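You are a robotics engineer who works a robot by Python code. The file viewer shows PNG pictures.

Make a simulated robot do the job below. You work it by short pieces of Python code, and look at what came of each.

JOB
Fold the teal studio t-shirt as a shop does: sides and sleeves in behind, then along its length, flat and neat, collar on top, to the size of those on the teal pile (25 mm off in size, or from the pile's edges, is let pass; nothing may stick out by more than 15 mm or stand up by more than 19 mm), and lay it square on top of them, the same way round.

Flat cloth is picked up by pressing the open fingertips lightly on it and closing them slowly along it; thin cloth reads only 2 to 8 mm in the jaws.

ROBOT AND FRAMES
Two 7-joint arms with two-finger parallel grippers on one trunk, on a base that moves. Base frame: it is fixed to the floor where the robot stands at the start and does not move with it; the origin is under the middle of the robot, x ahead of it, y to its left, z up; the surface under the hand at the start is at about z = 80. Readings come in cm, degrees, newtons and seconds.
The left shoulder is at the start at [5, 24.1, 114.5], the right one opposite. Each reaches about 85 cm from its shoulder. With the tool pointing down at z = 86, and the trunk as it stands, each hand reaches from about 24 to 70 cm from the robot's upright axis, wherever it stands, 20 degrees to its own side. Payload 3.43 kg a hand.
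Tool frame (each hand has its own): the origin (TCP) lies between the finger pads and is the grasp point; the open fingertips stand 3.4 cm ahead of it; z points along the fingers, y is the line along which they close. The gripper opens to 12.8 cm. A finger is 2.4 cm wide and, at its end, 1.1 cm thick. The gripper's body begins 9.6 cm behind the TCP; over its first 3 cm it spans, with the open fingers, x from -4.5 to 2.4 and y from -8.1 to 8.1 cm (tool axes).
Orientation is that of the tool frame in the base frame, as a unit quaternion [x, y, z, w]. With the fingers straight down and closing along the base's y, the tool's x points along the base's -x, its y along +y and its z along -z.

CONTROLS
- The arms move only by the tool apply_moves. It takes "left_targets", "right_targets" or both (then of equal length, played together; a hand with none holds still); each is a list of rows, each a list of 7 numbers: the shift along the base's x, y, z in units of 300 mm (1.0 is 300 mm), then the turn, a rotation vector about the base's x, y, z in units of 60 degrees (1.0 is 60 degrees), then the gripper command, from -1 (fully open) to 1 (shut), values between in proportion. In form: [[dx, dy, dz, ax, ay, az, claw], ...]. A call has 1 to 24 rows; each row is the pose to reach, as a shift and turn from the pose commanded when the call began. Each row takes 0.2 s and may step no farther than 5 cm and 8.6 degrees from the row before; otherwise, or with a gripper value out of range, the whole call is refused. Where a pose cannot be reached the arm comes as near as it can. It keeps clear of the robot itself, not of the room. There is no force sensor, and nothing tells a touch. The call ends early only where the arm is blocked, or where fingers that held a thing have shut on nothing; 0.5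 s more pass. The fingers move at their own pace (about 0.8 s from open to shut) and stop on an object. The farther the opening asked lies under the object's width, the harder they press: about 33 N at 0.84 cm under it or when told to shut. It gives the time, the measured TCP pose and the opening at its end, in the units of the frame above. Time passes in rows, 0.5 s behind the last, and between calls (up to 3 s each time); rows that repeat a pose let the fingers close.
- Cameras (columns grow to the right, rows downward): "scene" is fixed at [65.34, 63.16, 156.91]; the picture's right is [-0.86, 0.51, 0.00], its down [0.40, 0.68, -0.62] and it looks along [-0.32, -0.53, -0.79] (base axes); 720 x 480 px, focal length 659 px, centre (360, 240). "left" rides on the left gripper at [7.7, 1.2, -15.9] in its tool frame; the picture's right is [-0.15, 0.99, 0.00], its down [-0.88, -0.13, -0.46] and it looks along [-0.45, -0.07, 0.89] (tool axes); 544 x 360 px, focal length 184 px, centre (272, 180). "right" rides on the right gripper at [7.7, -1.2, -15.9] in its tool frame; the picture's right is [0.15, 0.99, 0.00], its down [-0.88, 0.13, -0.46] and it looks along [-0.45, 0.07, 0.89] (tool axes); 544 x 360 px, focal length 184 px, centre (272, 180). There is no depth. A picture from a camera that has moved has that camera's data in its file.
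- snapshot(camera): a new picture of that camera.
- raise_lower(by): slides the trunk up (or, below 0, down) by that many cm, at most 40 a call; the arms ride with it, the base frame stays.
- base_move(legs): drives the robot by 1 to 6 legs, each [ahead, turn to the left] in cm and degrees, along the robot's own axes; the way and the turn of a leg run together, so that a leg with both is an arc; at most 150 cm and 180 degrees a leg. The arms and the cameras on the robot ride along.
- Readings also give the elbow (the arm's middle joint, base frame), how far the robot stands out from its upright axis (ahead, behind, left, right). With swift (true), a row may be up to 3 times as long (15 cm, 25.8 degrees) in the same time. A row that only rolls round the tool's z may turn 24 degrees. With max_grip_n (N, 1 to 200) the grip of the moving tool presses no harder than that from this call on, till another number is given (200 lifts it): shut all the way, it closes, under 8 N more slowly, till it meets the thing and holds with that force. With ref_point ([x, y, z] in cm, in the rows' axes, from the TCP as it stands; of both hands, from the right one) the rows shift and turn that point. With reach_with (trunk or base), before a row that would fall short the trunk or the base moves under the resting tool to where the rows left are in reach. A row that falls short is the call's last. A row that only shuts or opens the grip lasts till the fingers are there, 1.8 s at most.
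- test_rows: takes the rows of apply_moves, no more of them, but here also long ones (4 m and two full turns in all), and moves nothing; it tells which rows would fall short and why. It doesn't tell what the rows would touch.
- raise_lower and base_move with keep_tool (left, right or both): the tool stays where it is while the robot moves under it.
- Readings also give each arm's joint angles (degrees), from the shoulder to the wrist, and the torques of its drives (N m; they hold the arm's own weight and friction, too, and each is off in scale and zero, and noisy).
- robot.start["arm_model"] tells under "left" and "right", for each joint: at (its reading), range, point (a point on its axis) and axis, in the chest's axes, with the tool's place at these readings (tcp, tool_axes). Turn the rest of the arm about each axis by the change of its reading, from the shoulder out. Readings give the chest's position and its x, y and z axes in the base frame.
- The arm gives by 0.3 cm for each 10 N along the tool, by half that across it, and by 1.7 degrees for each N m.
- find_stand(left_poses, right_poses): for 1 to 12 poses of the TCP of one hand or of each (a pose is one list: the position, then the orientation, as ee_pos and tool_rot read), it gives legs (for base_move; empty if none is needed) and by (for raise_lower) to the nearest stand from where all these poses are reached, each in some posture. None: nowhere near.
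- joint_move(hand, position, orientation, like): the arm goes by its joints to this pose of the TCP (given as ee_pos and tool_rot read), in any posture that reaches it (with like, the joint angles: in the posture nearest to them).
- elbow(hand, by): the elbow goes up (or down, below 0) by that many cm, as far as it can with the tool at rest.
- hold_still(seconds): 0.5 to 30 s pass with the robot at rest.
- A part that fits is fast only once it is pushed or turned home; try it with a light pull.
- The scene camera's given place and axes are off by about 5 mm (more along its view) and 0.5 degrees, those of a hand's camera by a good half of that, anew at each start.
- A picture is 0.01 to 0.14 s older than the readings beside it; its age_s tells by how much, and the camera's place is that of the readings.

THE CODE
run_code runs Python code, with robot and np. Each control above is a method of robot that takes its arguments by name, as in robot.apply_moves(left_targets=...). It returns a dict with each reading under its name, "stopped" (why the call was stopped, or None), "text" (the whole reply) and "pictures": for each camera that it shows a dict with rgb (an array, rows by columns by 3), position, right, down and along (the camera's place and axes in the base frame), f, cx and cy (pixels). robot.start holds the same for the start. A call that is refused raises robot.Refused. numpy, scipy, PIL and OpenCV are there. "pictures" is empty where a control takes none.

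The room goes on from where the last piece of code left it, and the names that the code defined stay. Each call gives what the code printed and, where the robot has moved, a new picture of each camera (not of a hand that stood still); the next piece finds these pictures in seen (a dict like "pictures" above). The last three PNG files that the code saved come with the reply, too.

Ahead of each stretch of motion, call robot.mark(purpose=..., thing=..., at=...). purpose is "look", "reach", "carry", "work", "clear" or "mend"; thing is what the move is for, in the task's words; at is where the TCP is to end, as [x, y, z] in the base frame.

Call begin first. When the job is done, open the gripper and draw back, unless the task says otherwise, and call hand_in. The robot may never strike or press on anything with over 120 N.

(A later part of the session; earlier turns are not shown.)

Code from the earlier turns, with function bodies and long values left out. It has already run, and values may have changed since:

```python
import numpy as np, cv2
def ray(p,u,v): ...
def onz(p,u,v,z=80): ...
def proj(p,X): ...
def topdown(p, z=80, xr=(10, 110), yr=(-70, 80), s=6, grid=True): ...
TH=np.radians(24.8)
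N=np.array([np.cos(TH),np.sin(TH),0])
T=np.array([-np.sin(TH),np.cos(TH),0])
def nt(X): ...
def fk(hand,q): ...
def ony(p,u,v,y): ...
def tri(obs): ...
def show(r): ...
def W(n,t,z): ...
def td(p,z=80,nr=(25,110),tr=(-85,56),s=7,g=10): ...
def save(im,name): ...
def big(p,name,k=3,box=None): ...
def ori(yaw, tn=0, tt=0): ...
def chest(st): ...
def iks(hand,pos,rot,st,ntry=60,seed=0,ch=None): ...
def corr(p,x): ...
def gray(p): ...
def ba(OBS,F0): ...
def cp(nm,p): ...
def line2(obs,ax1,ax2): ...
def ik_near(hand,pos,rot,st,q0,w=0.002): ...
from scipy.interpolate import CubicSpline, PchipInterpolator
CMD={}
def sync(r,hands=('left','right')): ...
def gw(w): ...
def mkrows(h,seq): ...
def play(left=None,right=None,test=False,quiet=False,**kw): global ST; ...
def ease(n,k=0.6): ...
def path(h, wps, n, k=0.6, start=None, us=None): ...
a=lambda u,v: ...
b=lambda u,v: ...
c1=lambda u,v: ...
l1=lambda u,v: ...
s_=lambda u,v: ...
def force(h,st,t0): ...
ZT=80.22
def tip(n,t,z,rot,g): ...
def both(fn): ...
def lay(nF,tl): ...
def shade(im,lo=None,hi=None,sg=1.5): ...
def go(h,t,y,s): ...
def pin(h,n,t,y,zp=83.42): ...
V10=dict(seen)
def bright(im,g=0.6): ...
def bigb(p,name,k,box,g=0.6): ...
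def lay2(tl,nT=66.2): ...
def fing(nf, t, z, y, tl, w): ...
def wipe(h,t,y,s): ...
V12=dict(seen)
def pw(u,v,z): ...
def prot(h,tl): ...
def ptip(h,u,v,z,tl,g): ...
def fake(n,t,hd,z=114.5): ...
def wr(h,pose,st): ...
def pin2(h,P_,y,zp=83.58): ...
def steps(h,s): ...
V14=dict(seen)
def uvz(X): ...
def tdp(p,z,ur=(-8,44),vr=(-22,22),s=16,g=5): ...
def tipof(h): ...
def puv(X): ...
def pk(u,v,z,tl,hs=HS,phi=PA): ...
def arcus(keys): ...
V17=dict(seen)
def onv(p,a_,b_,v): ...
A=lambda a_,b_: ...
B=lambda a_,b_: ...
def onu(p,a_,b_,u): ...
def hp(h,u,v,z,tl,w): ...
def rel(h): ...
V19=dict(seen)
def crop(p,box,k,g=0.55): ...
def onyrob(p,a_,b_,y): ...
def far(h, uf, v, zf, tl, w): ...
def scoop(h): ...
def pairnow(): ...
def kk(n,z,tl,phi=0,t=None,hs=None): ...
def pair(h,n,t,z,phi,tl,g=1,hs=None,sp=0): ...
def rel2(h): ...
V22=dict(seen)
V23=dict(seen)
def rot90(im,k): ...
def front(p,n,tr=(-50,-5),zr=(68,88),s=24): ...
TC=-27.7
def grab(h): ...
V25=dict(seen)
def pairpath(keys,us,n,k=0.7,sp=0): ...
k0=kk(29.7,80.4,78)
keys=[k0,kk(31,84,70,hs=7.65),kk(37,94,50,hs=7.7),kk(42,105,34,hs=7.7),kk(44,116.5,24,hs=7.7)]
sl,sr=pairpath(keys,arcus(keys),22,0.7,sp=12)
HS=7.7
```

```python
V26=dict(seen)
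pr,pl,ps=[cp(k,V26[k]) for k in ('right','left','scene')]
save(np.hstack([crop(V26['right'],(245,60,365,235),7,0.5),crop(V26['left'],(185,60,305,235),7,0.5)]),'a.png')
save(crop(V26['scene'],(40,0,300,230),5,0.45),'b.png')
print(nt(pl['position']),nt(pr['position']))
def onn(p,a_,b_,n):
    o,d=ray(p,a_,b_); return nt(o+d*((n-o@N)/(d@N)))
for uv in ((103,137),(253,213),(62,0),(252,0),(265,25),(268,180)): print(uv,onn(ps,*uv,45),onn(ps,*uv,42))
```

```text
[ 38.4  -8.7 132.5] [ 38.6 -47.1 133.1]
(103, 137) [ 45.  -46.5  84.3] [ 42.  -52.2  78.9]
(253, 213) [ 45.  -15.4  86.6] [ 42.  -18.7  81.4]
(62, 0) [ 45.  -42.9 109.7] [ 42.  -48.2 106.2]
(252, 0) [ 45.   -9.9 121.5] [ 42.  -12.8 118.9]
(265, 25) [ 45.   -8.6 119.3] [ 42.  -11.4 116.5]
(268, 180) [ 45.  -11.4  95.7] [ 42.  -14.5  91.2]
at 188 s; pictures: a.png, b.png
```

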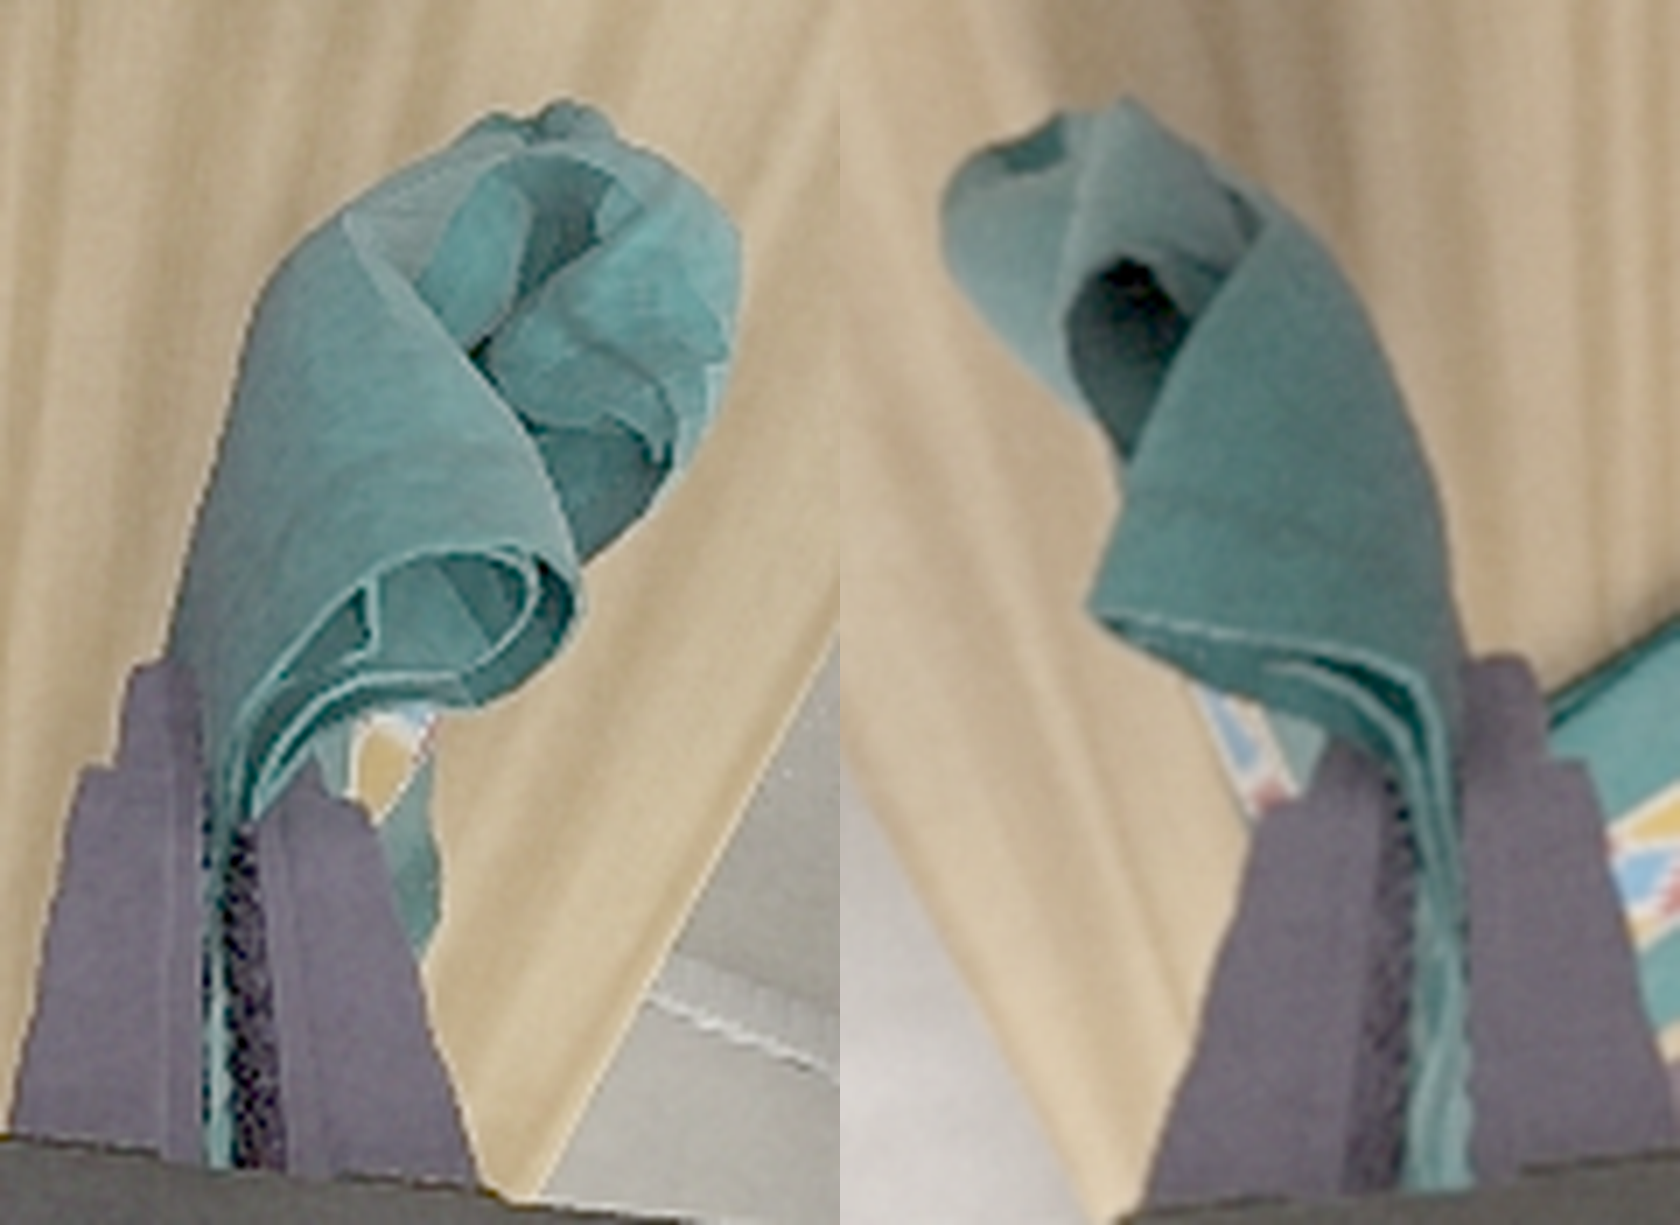

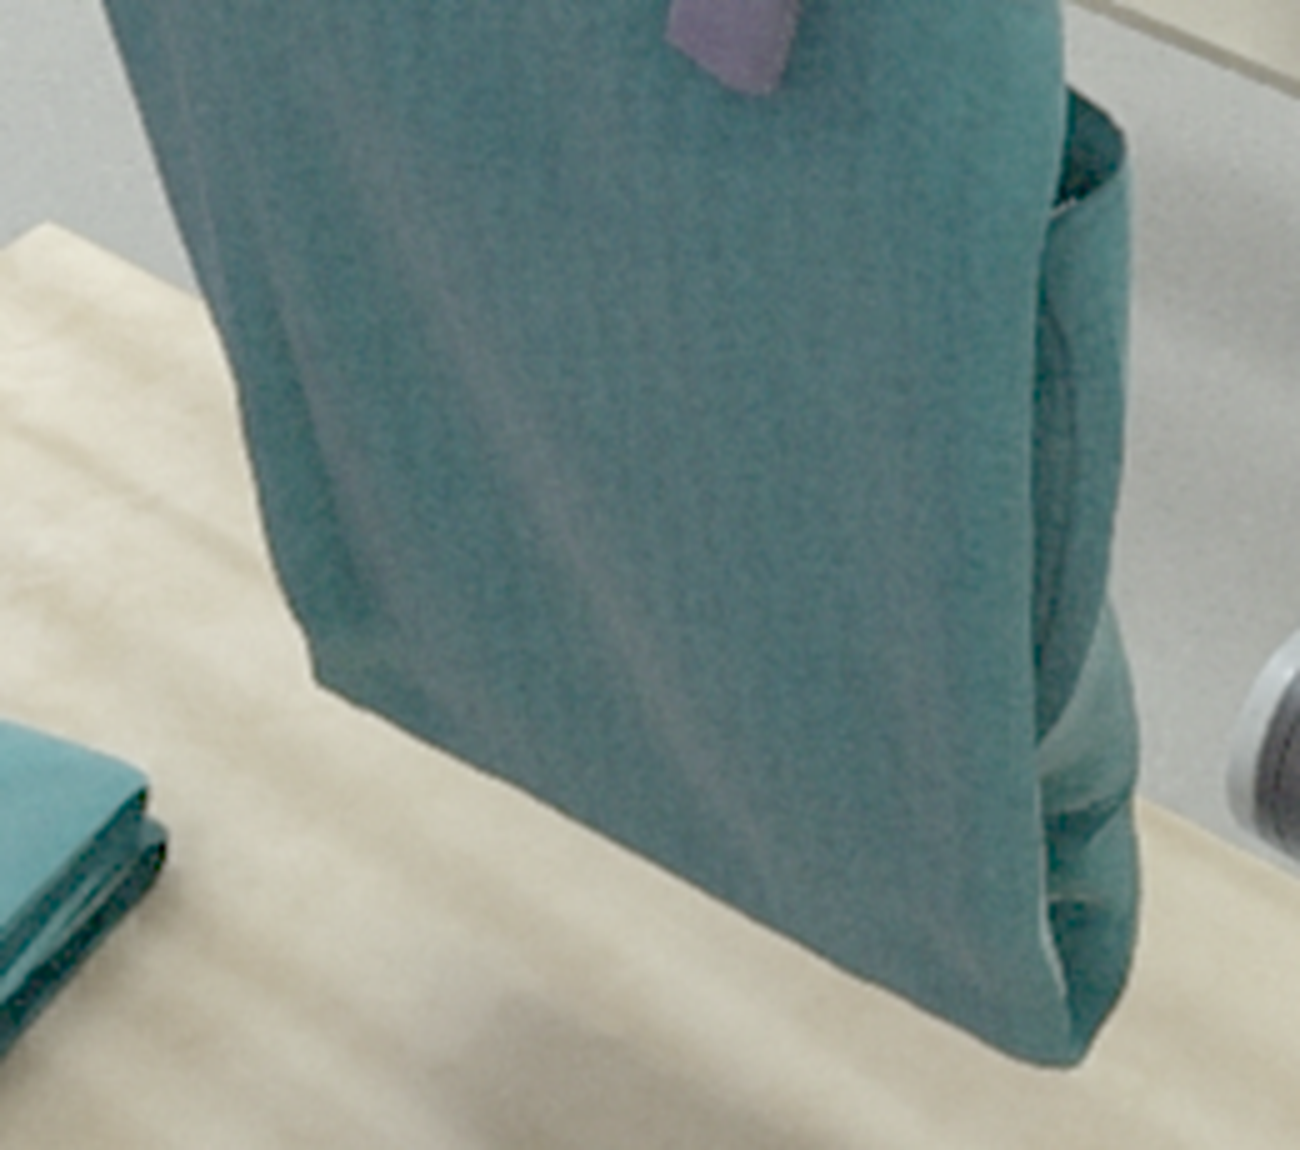

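```python
k0=kk(44,116.5,24)
for tl,z in ((5,116),(12,116),(20,116)):
    keys=[k0,kk(36,116.5,18,-30,-30),kk(30,z,tl,-80,-33)]
    sl,sr=pairpath(keys,[0,0.42,1],20,0.8,sp=12); print(steps('left',sl),end=' ')
    ok='every row' in play(sl,sr,test=True)
    if ok: break
if ok:
    robot.mark(purpose='mend',thing='teal studio t-shirt: to the middle of the table',at=W(50,-13,119).tolist())
    r=play(sl,sr)
    if not r['stopped']:
        r=robot.base_move(legs=[[16,60],[5,0],[14,-61]]); ST=r; sync(r); show(r)
        print(nt([*r['robot x, y, heading'][:2],0]),r['robot x, y, heading'][2]-24.8, np.round(pairnow(),1))
```

```text
(np.float64(1.05), np.float64(6.1)) left hand would fall short: row 15, 16, 17, 18, 19, 20 (row 15: joint 6 at its end (1 is at the shoulder); short by 1.2 cm and 6.0 degrees; no clear posture reaches the last pose from here; it does with the base 20.0 cm ahead and 0.0 to the left; it does with the tool turned by [17.0, -25.0, 3.0] degrees about the base axes; with reach_with the robot looks for a place from which the rows are in reach)
(np.float64(1.0), np.float64(6.0)) left hand would fall short: row 16, 17, 18, 19, 20 (row 16: joint 6 at its end (1 is at the shoulder); short by 0.9 cm and 5.0 degrees; no clear posture reaches the last pose from here; it does with the base 10.0 cm ahead and 0.0 to the left; it does with the tool turned by [17.0, -24.0, 6.0] degrees about the base axes; with reach_with the robot looks for a place from which the rows are in reach)
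(np.float64(0.96), np.float64(5.9)) left hand would fall short: row 19, 20 (row 19: joint 6 at its end (1 is at the shoulder); short by 0.5 cm and 2.0 degrees; the last pose is in reach with the trunk moved by 5.0 cm; with reach_with the robot looks for a place from which the rows are in reach)
at 190 s; pictures: scene
```

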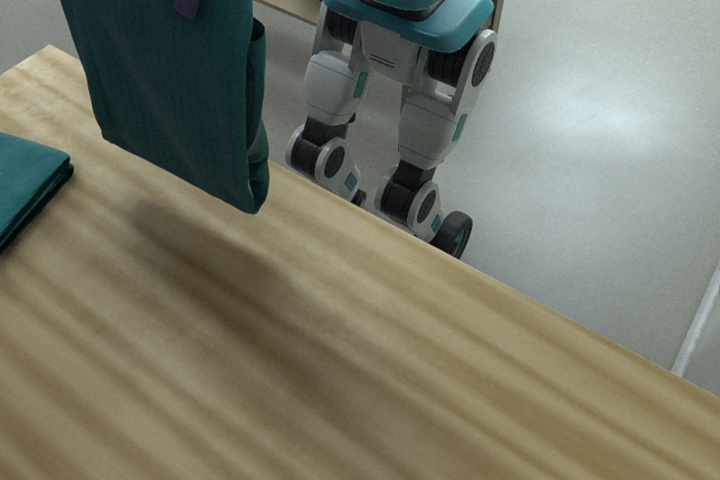

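```python
from PIL import Image
P={}
for c in ['scene','left','right']:
    r=robot.snapshot(camera=c)
    P[c]=r['pictures'][c]
    im=Image.fromarray(P[c]['rgb'].astype('uint8'))
    im=im.resize((im.width*2,im.height*2),Image.LANCZOS)
    im.save(f'now_{c}.png')
print(r['text'])
```

```text
taken
at 190 s; pictures: now_scene.png, now_left.png, now_right.png
```

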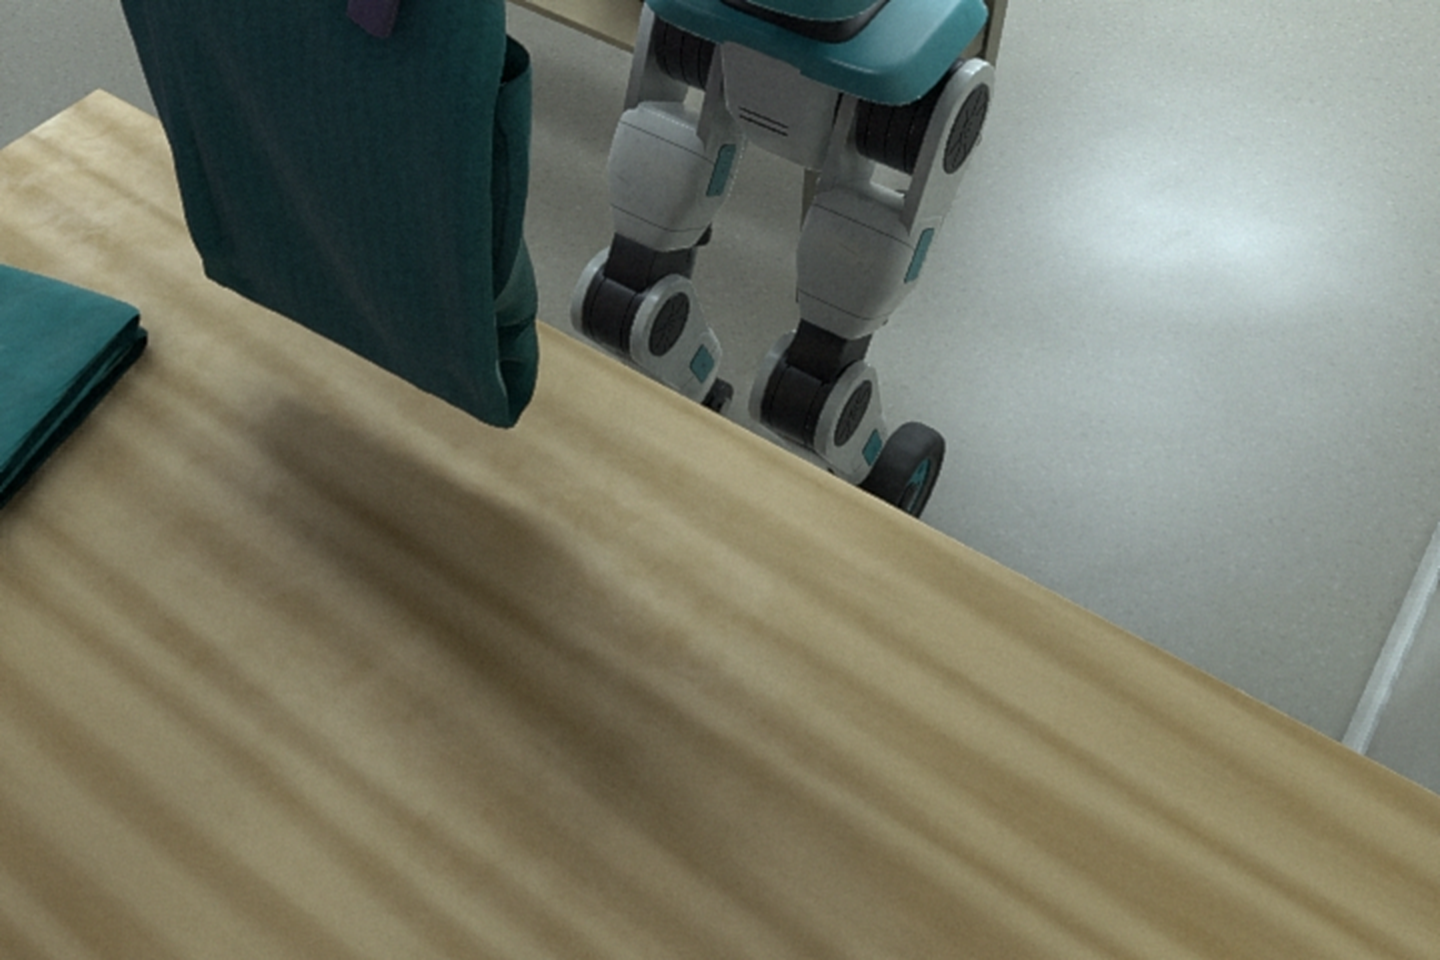

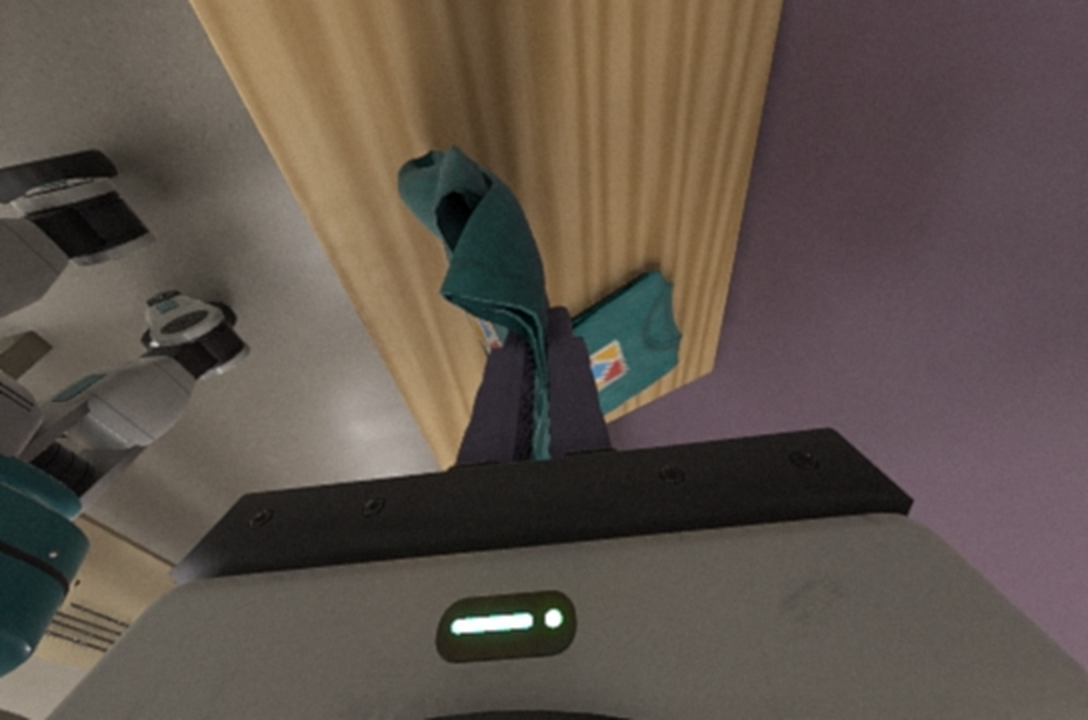

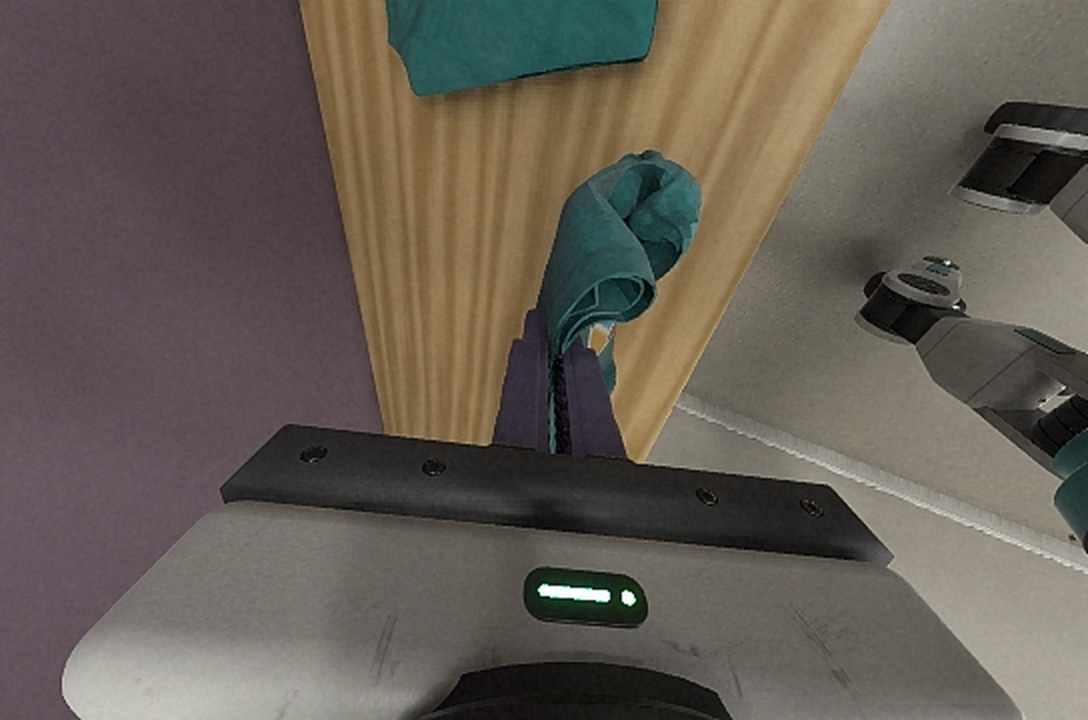

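```python
for i in range(1,27):
    v=globals()[f'V{i}']
    print(i,type(v).__name__, list(v.keys()) if isinstance(v,dict) else len(v), [np.round(nt(v[c]['position'])).tolist() for c in v if c in('left','right')] if isinstance(v,dict) else '')
ims=[]
for i in range(1,27):
    v=globals()[f'V{i}']
    if 'scene' in v:
        im=cv2.resize(bright(v['scene']['rgb'],0.7),(360,240),interpolation=cv2.INTER_AREA); cv2.putText(im,str(i),(5,25),0,0.9,(255,255,0),2); ims.append(im)
while len(ims)%5: ims.append(np.zeros_like(ims[0]))
save(np.vstack([np.hstack(ims[i:i+5]) for i in range(0,len(ims),5)]),'rev.png')
save(td(cp('scene',robot.start['pictures']['scene']),ZT),'rev0.png')
```

```text
1 dict ['scene', 'right', 'left'] [[45.0, -9.0, 126.0], [37.0, 35.0, 124.0]]
2 dict ['scene', 'right', 'left'] [[46.0, -12.0, 126.0], [38.0, 32.0, 124.0]]
3 dict ['scene', 'right', 'left'] [[48.0, -33.0, 120.0], [55.0, 39.0, 116.0]]
4 dict ['scene', 'right', 'left'] [[55.0, -38.0, 100.0], [55.0, 39.0, 100.0]]
5 dict ['scene', 'right', 'left'] [[55.0, -38.0, 100.0], [55.0, 39.0, 100.0]]
6 dict ['scene', 'right', 'left'] [[65.0, -39.0, 123.0], [64.0, 40.0, 123.0]]
7 dict ['scene', 'right', 'left'] [[42.0, -38.0, 100.0], [42.0, 39.0, 100.0]]
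8 dict ['scene', 'right', 'left'] [[68.0, -38.0, 105.0], [68.0, 39.0, 105.0]]
9 dict ['scene', 'right', 'left'] [[68.0, -38.0, 100.0], [68.0, 39.0, 100.0]]
10 dict ['scene', 'right', 'left'] [[51.0, -39.0, 121.0], [51.0, 40.0, 121.0]]
11 dict ['scene', 'right', 'left'] [[72.0, -38.0, 100.0], [72.0, 39.0, 100.0]]
12 dict ['scene', 'right', 'left'] [[61.0, -38.0, 115.0], [60.0, 39.0, 115.0]]
13 dict ['scene', 'right', 'left'] [[74.0, 2.0, 102.0], [36.0, 2.0, 102.0]]
14 dict ['scene', 'right', 'left'] [[56.0, -27.0, 134.0], [42.0, 8.0, 134.0]]
15 dict ['scene', 'right', 'left'] [[47.0, -88.0, 134.0], [43.0, -50.0, 134.0]]
16 dict ['scene', 'right', 'left'] [[78.0, -75.0, 121.0], [69.0, -38.0, 121.0]]
17 dict ['scene', 'right', 'left'] [[58.0, -80.0, 104.0], [49.0, -43.0, 104.0]]
18 dict ['scene', 'right', 'left'] [[48.0, -82.0, 96.0], [40.0, -46.0, 96.0]]
19 dict ['scene', 'right', 'left'] [[66.0, -81.0, 117.0], [55.0, -39.0, 117.0]]
20 dict ['scene', 'right', 'left'] [[59.0, -78.0, 104.0], [51.0, -45.0, 104.0]]
21 dict ['scene', 'right', 'left'] [[58.0, -44.0, 101.0], [58.0, -11.0, 101.0]]
22 dict ['scene', 'right', 'left'] [[35.0, -48.0, 112.0], [34.0, -7.0, 112.0]]
23 dict ['scene', 'right', 'left'] [[19.0, -48.0, 112.0], [19.0, -8.0, 113.0]]
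24 dict ['scene', 'right', 'left'] [[9.0, -49.0, 88.0], [9.0, -6.0, 87.0]]
25 dict ['scene', 'right', 'left'] [[13.0, -47.0, 85.0], [13.0, -9.0, 85.0]]
26 dict ['scene', 'right', 'left'] [[39.0, -47.0, 133.0], [38.0, -8.0, 133.0]]
at 190 s; pictures: rev.png, rev0.png
```

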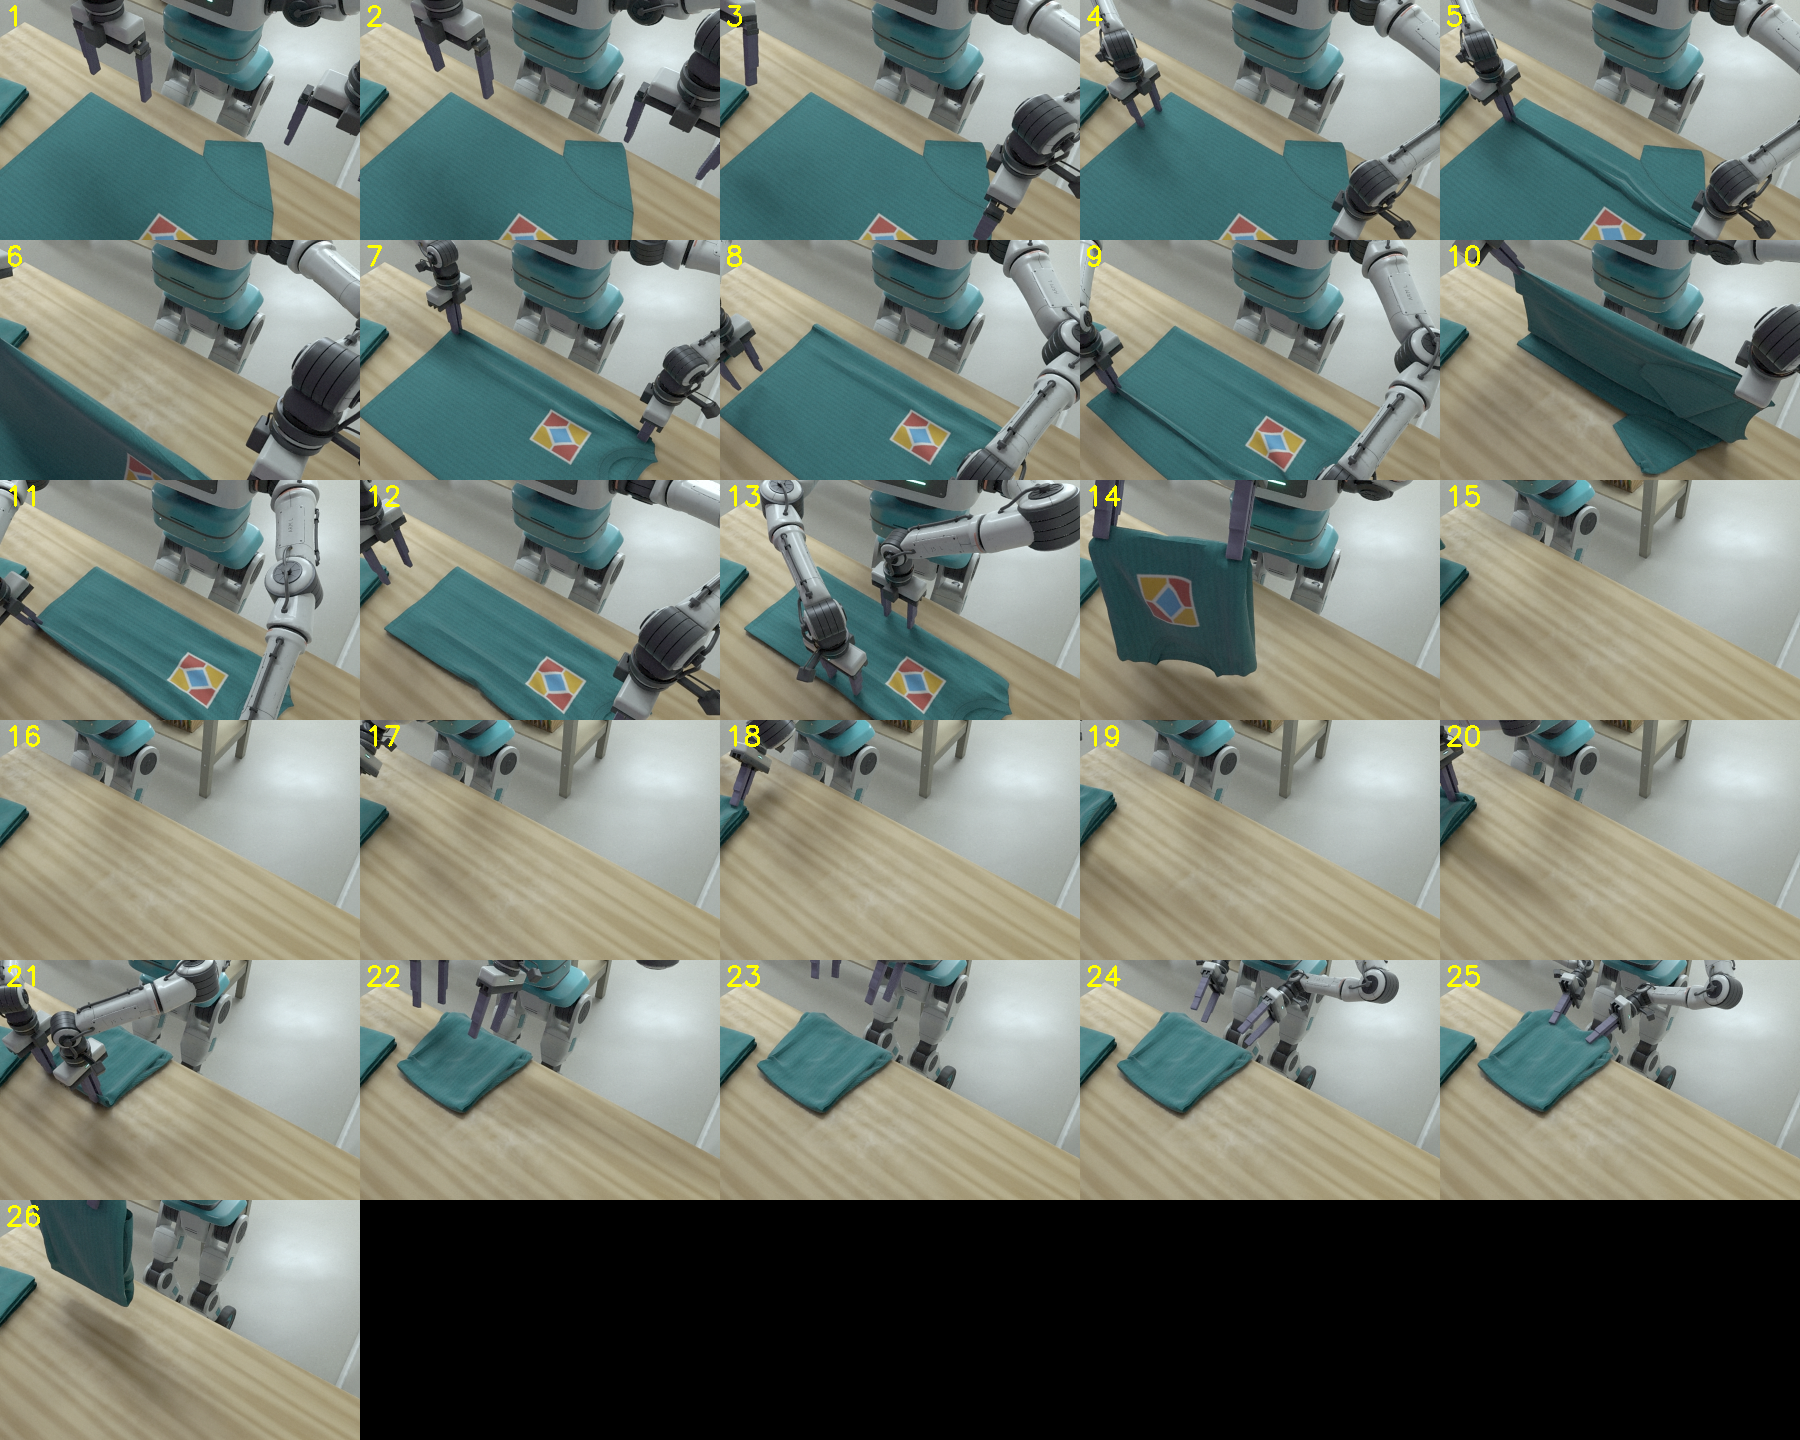

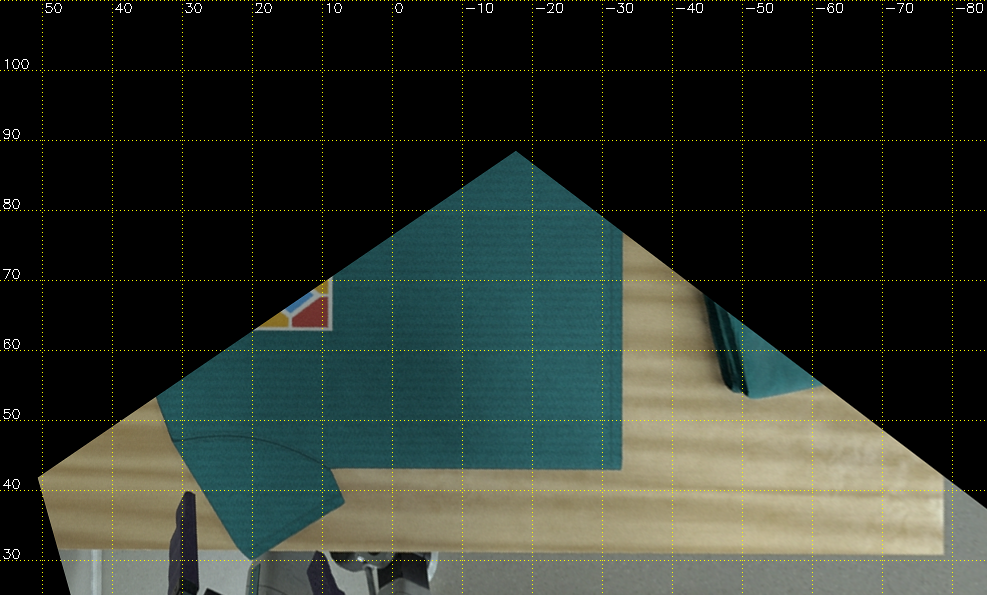

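```python
def tile(ims,nc,w=900):
    out=[]
    for im in ims:
        h_=int(im.shape[0]*w/im.shape[1]); out.append(cv2.resize(im,(w,h_),interpolation=cv2.INTER_CUBIC))
    H=max(o.shape[0] for o in out); out=[np.pad(o,((0,H-o.shape[0]),(0,0),(0,0))) for o in out]
    while len(out)%nc: out.append(np.zeros_like(out[0]))
    return np.vstack([np.hstack(out[i:i+nc]) for i in range(0,len(out),nc)])
save(tile([bright(v['scene']['rgb'],0.6) for v in (V10,V12,V14,V23)],2),'a.png')
save(tile([bright(V19['left']['rgb']),bright(V19['right']['rgb']),bright(V17['left']['rgb']),bright(V17['right']['rgb'])],2),'b.png')
save(tile([bright(V14['left']['rgb']),bright(V14['right']['rgb']),bright(V22['left']['rgb']),bright(V22['right']['rgb'])],2),'c.png')
```

```text
at 190 s; pictures: a.png, b.png, c.png
```

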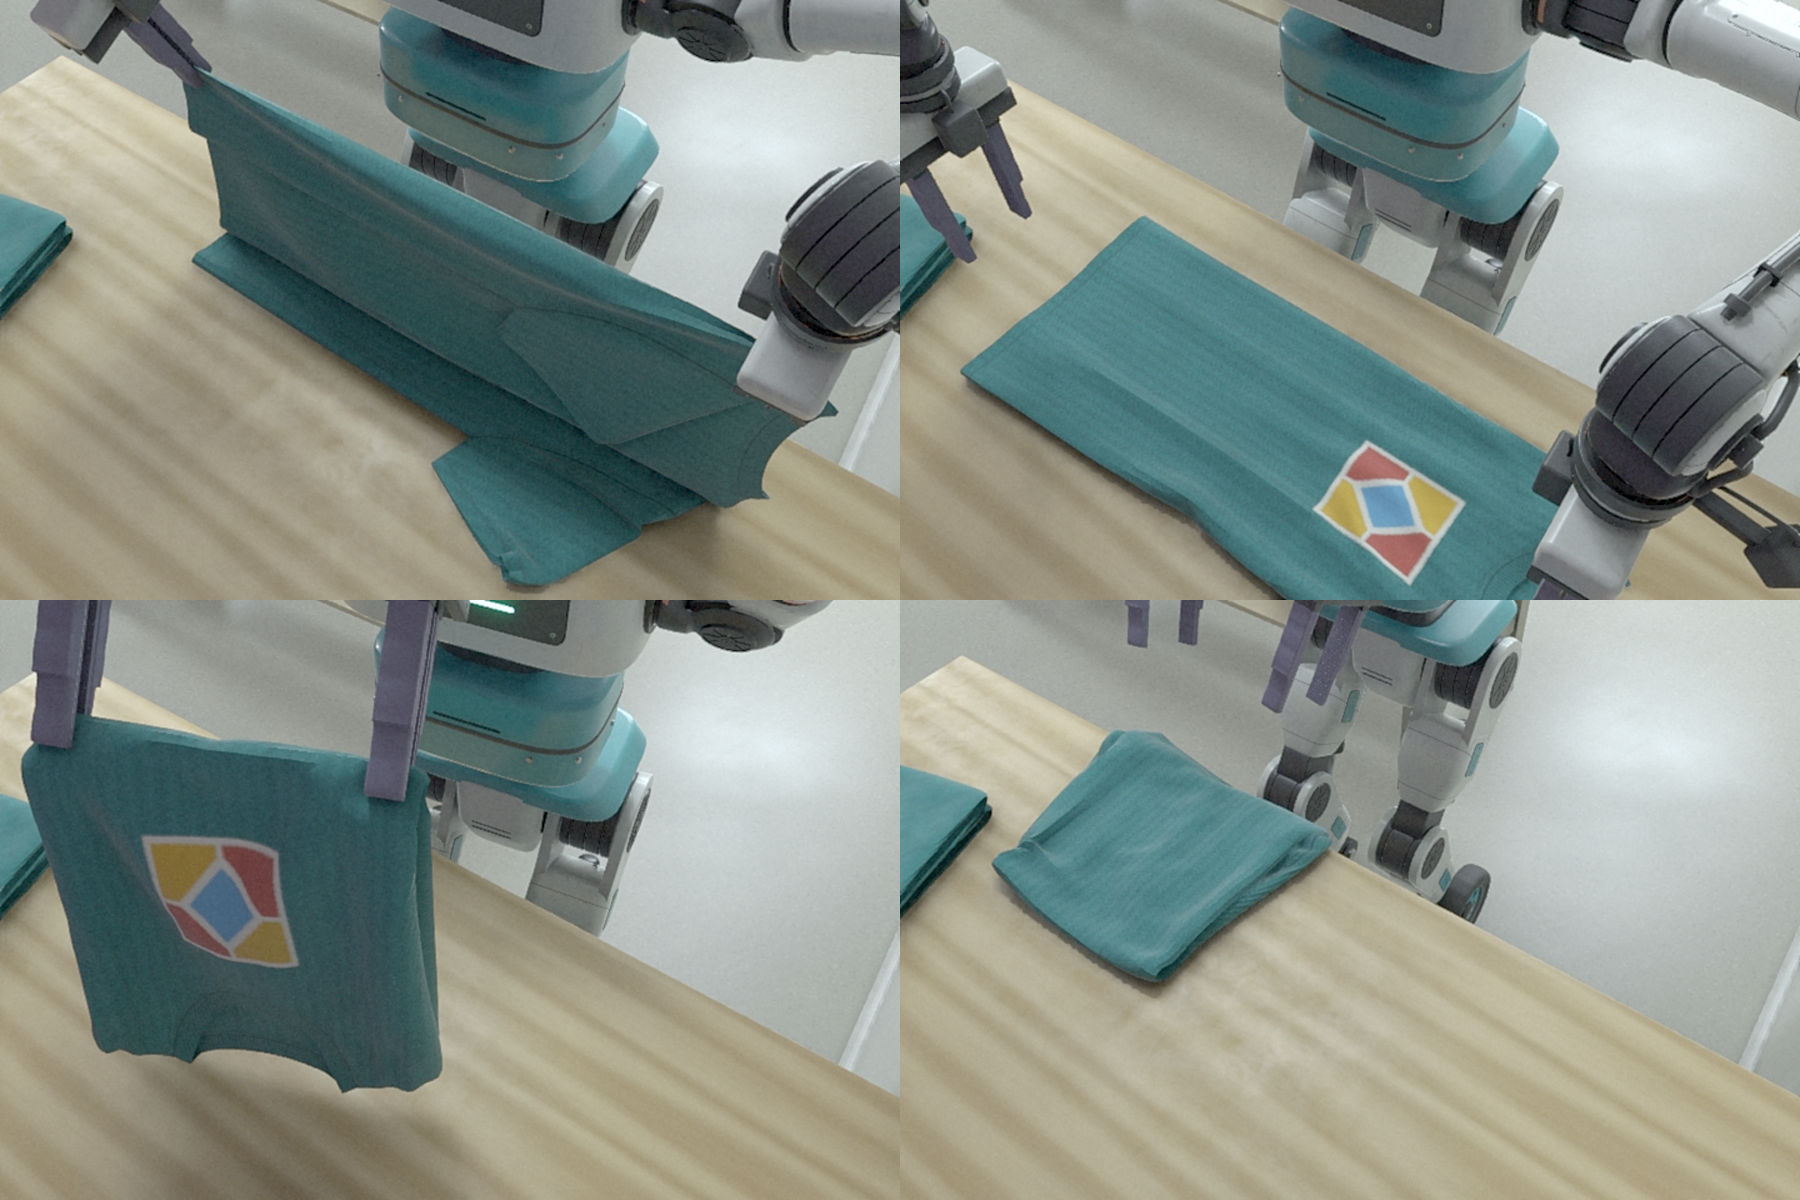

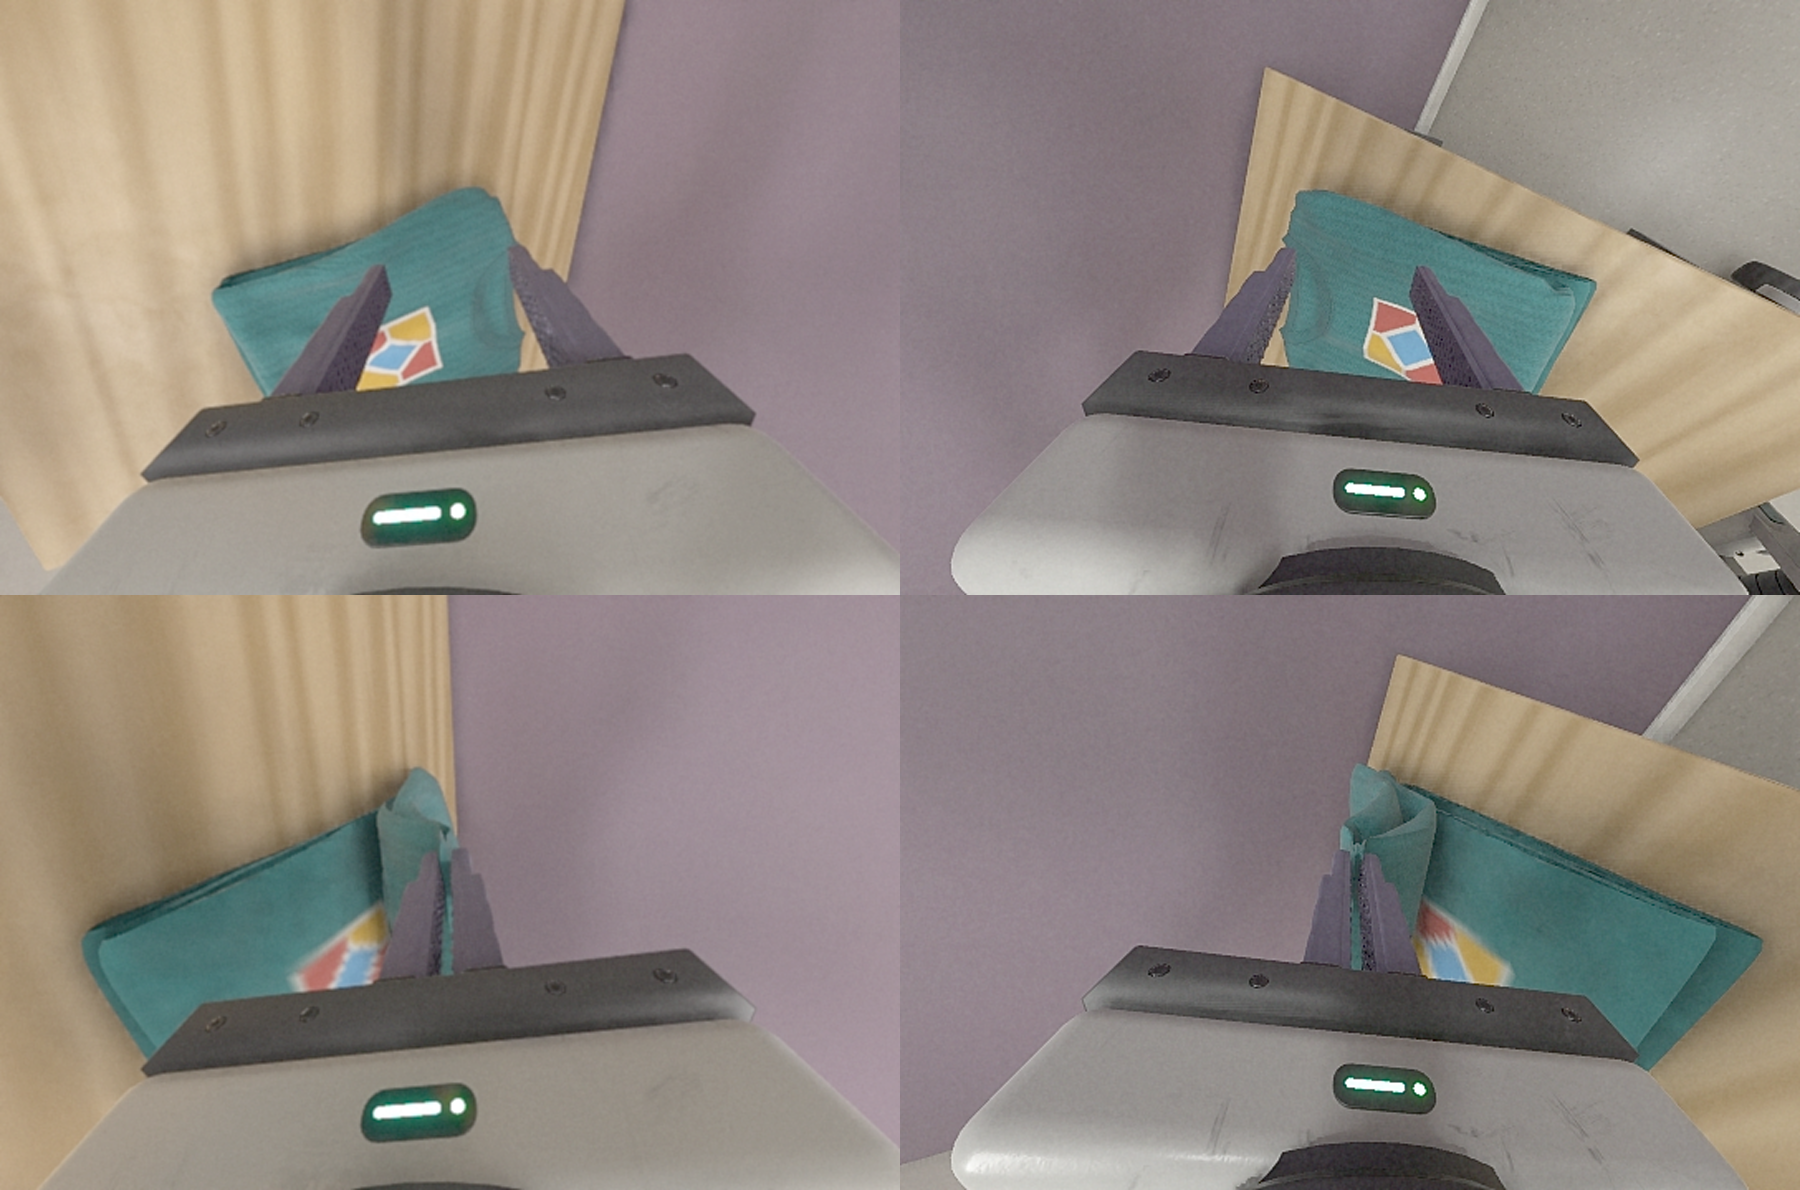

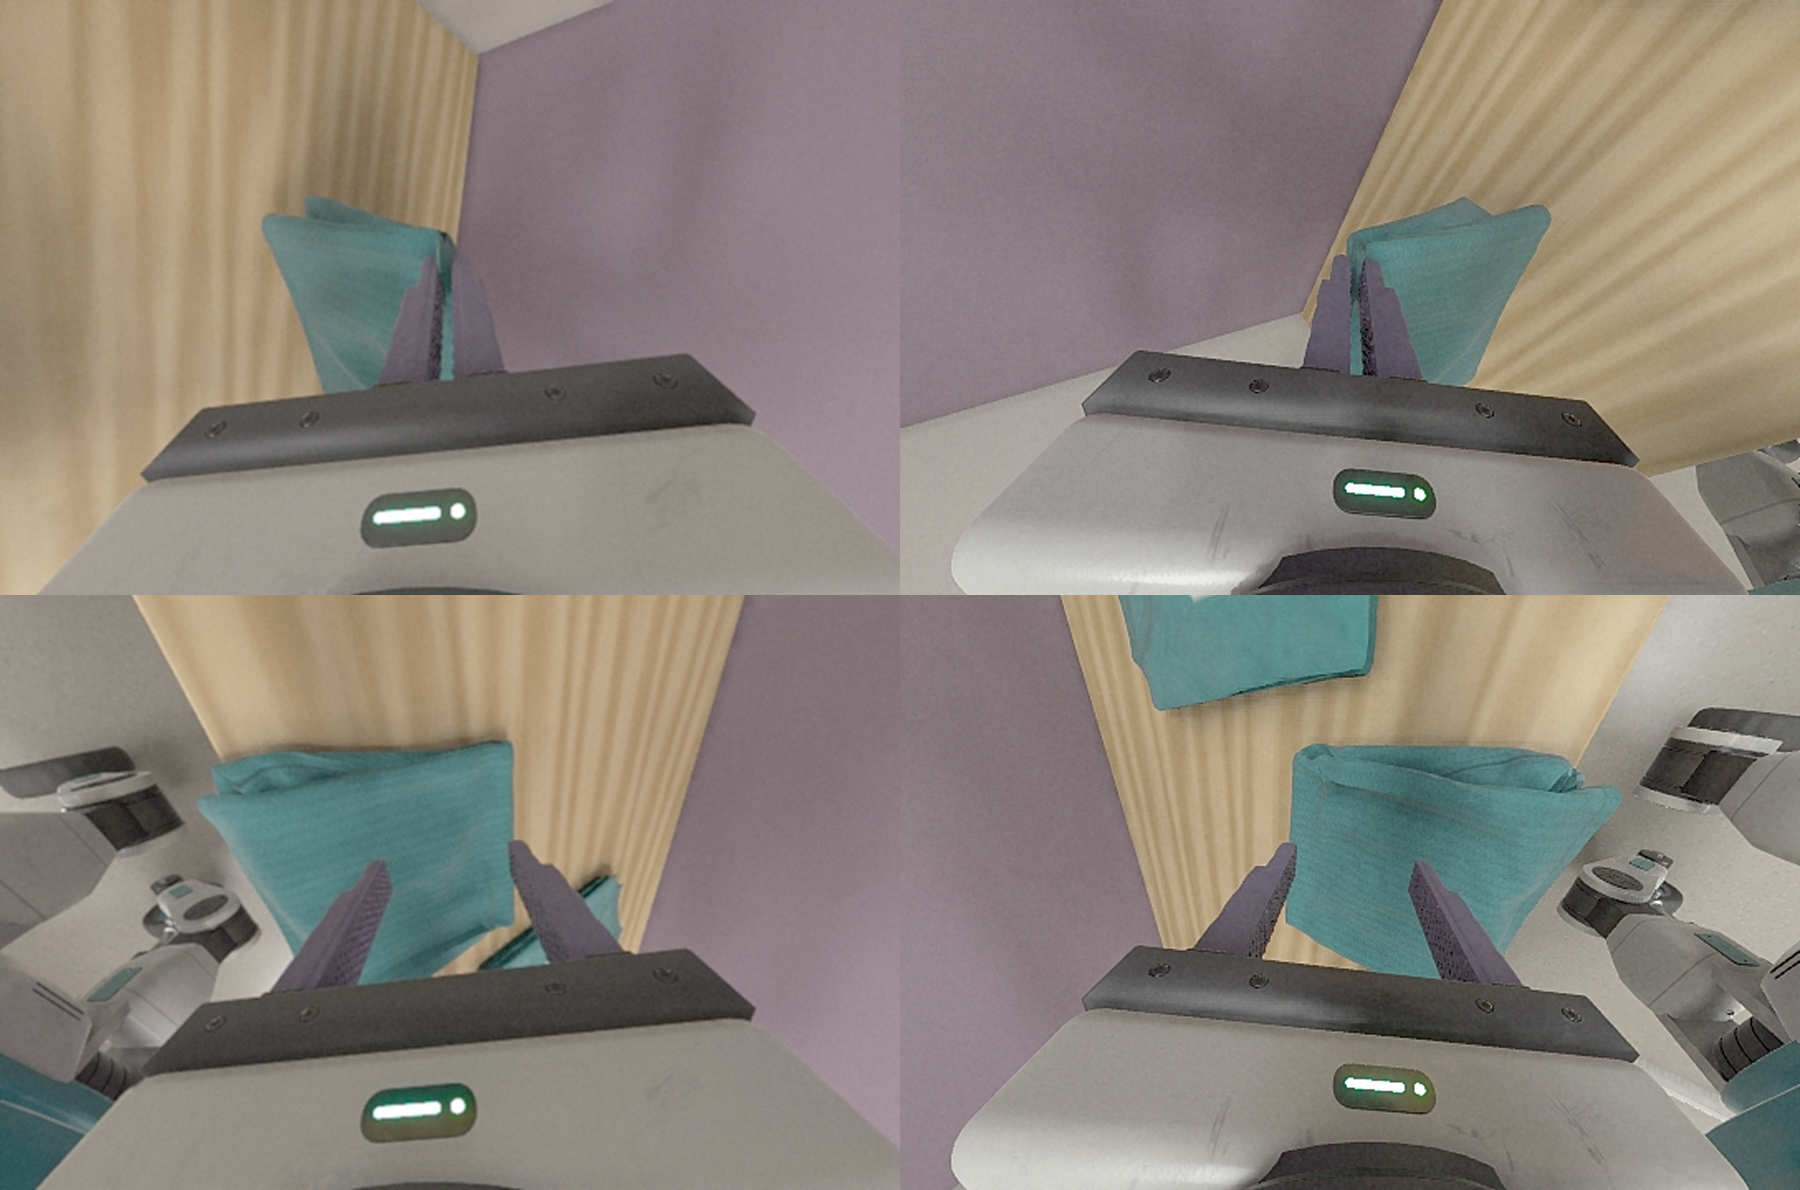

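```python
def base(st=None):
    st=ST if st is None else st
    x,y,hd=st['robot x, y, heading']; X=np.array([x,y,0]); return np.round([X@N,X@T,hd-np.degrees(TH)],1)
print(base())
robot.mark(purpose='mend',thing='teal studio t-shirt',at=W(72,-9,119).tolist())
r=robot.base_move(legs=[[18.6,63],[18.6,-64.2]])
ST=r; sync(r); show(r); print(base(), np.round(pairnow(),1))
```

```text
[-17.4 -31.2   1.2]
stopped None
t 196.7
robot x, y, heading [17.58, -6.53, 22.9]
stands out [63.0, 28.0, 42.0, 37.0]
chest position [17.58, -6.49, 114.57]
left nt [ 73.5  -3.8 119.5] w 0.84 elbow [ 45.   20.8 128.2] q [117.7, 24.3, -86.5, 66.5, 100.6, -87.9, -48.3]
right nt [ 72.8 -20.6 119.5] w 0.5 elbow [ 45.5 -44.3 126.2] q [111.3, 14.4, -73.6, 61.7, 89.0, -94.7, -41.7]
[ 13.2 -13.3  -1.9] [ 74.5 -12.3 116.4  -2.7  23.7   7.7]
at 197 s; pictures: scene, right, left
```

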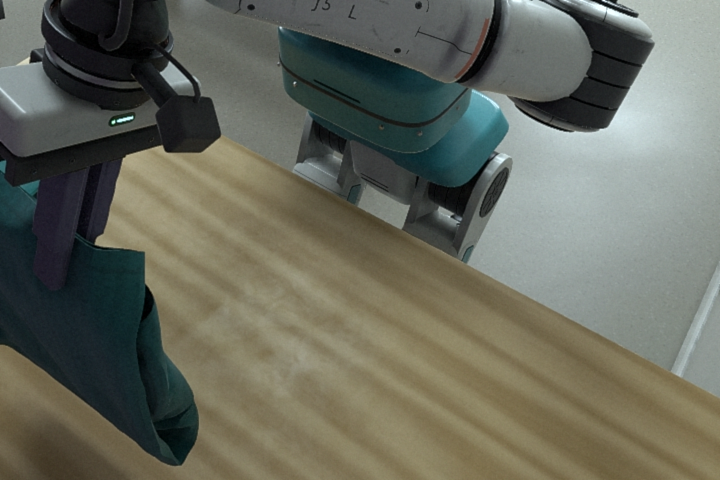

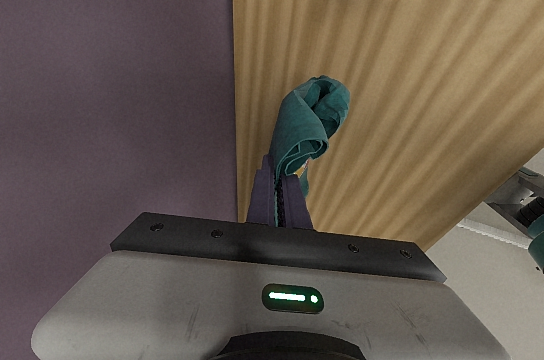

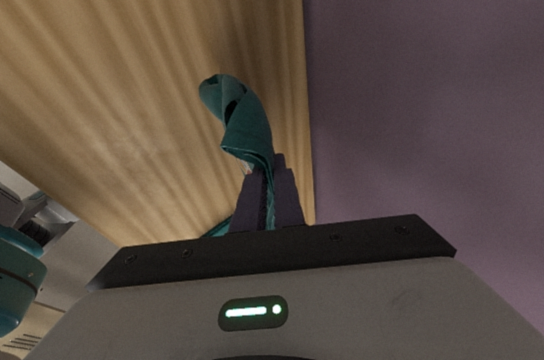

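```python
k0=pairnow()
keys=[k0,(79,-16,112,-25,28,7.7),(73,-12,101,-32,28,7.7),(63,-5.5,89,-32,26,7.7),(55.5,-1,83.5,-32,24,7.7)]
sl,sr=pairpath(keys,arcus(keys),18,sp=12)
print(steps('left',sl),steps('right',sr))
print(pair('left',*k0[:5],hs=k0[5],sp=12)[0]-CMD['left'][0])
play(sl,sr,test=True)
```

```text
(np.float64(3.89), np.float64(6.9)) (np.float64(4.04), np.float64(6.9))
[ 0.00133765 -0.00432349 -0.01357248]
every row is in reach
at 197 s; pictures: scene
```

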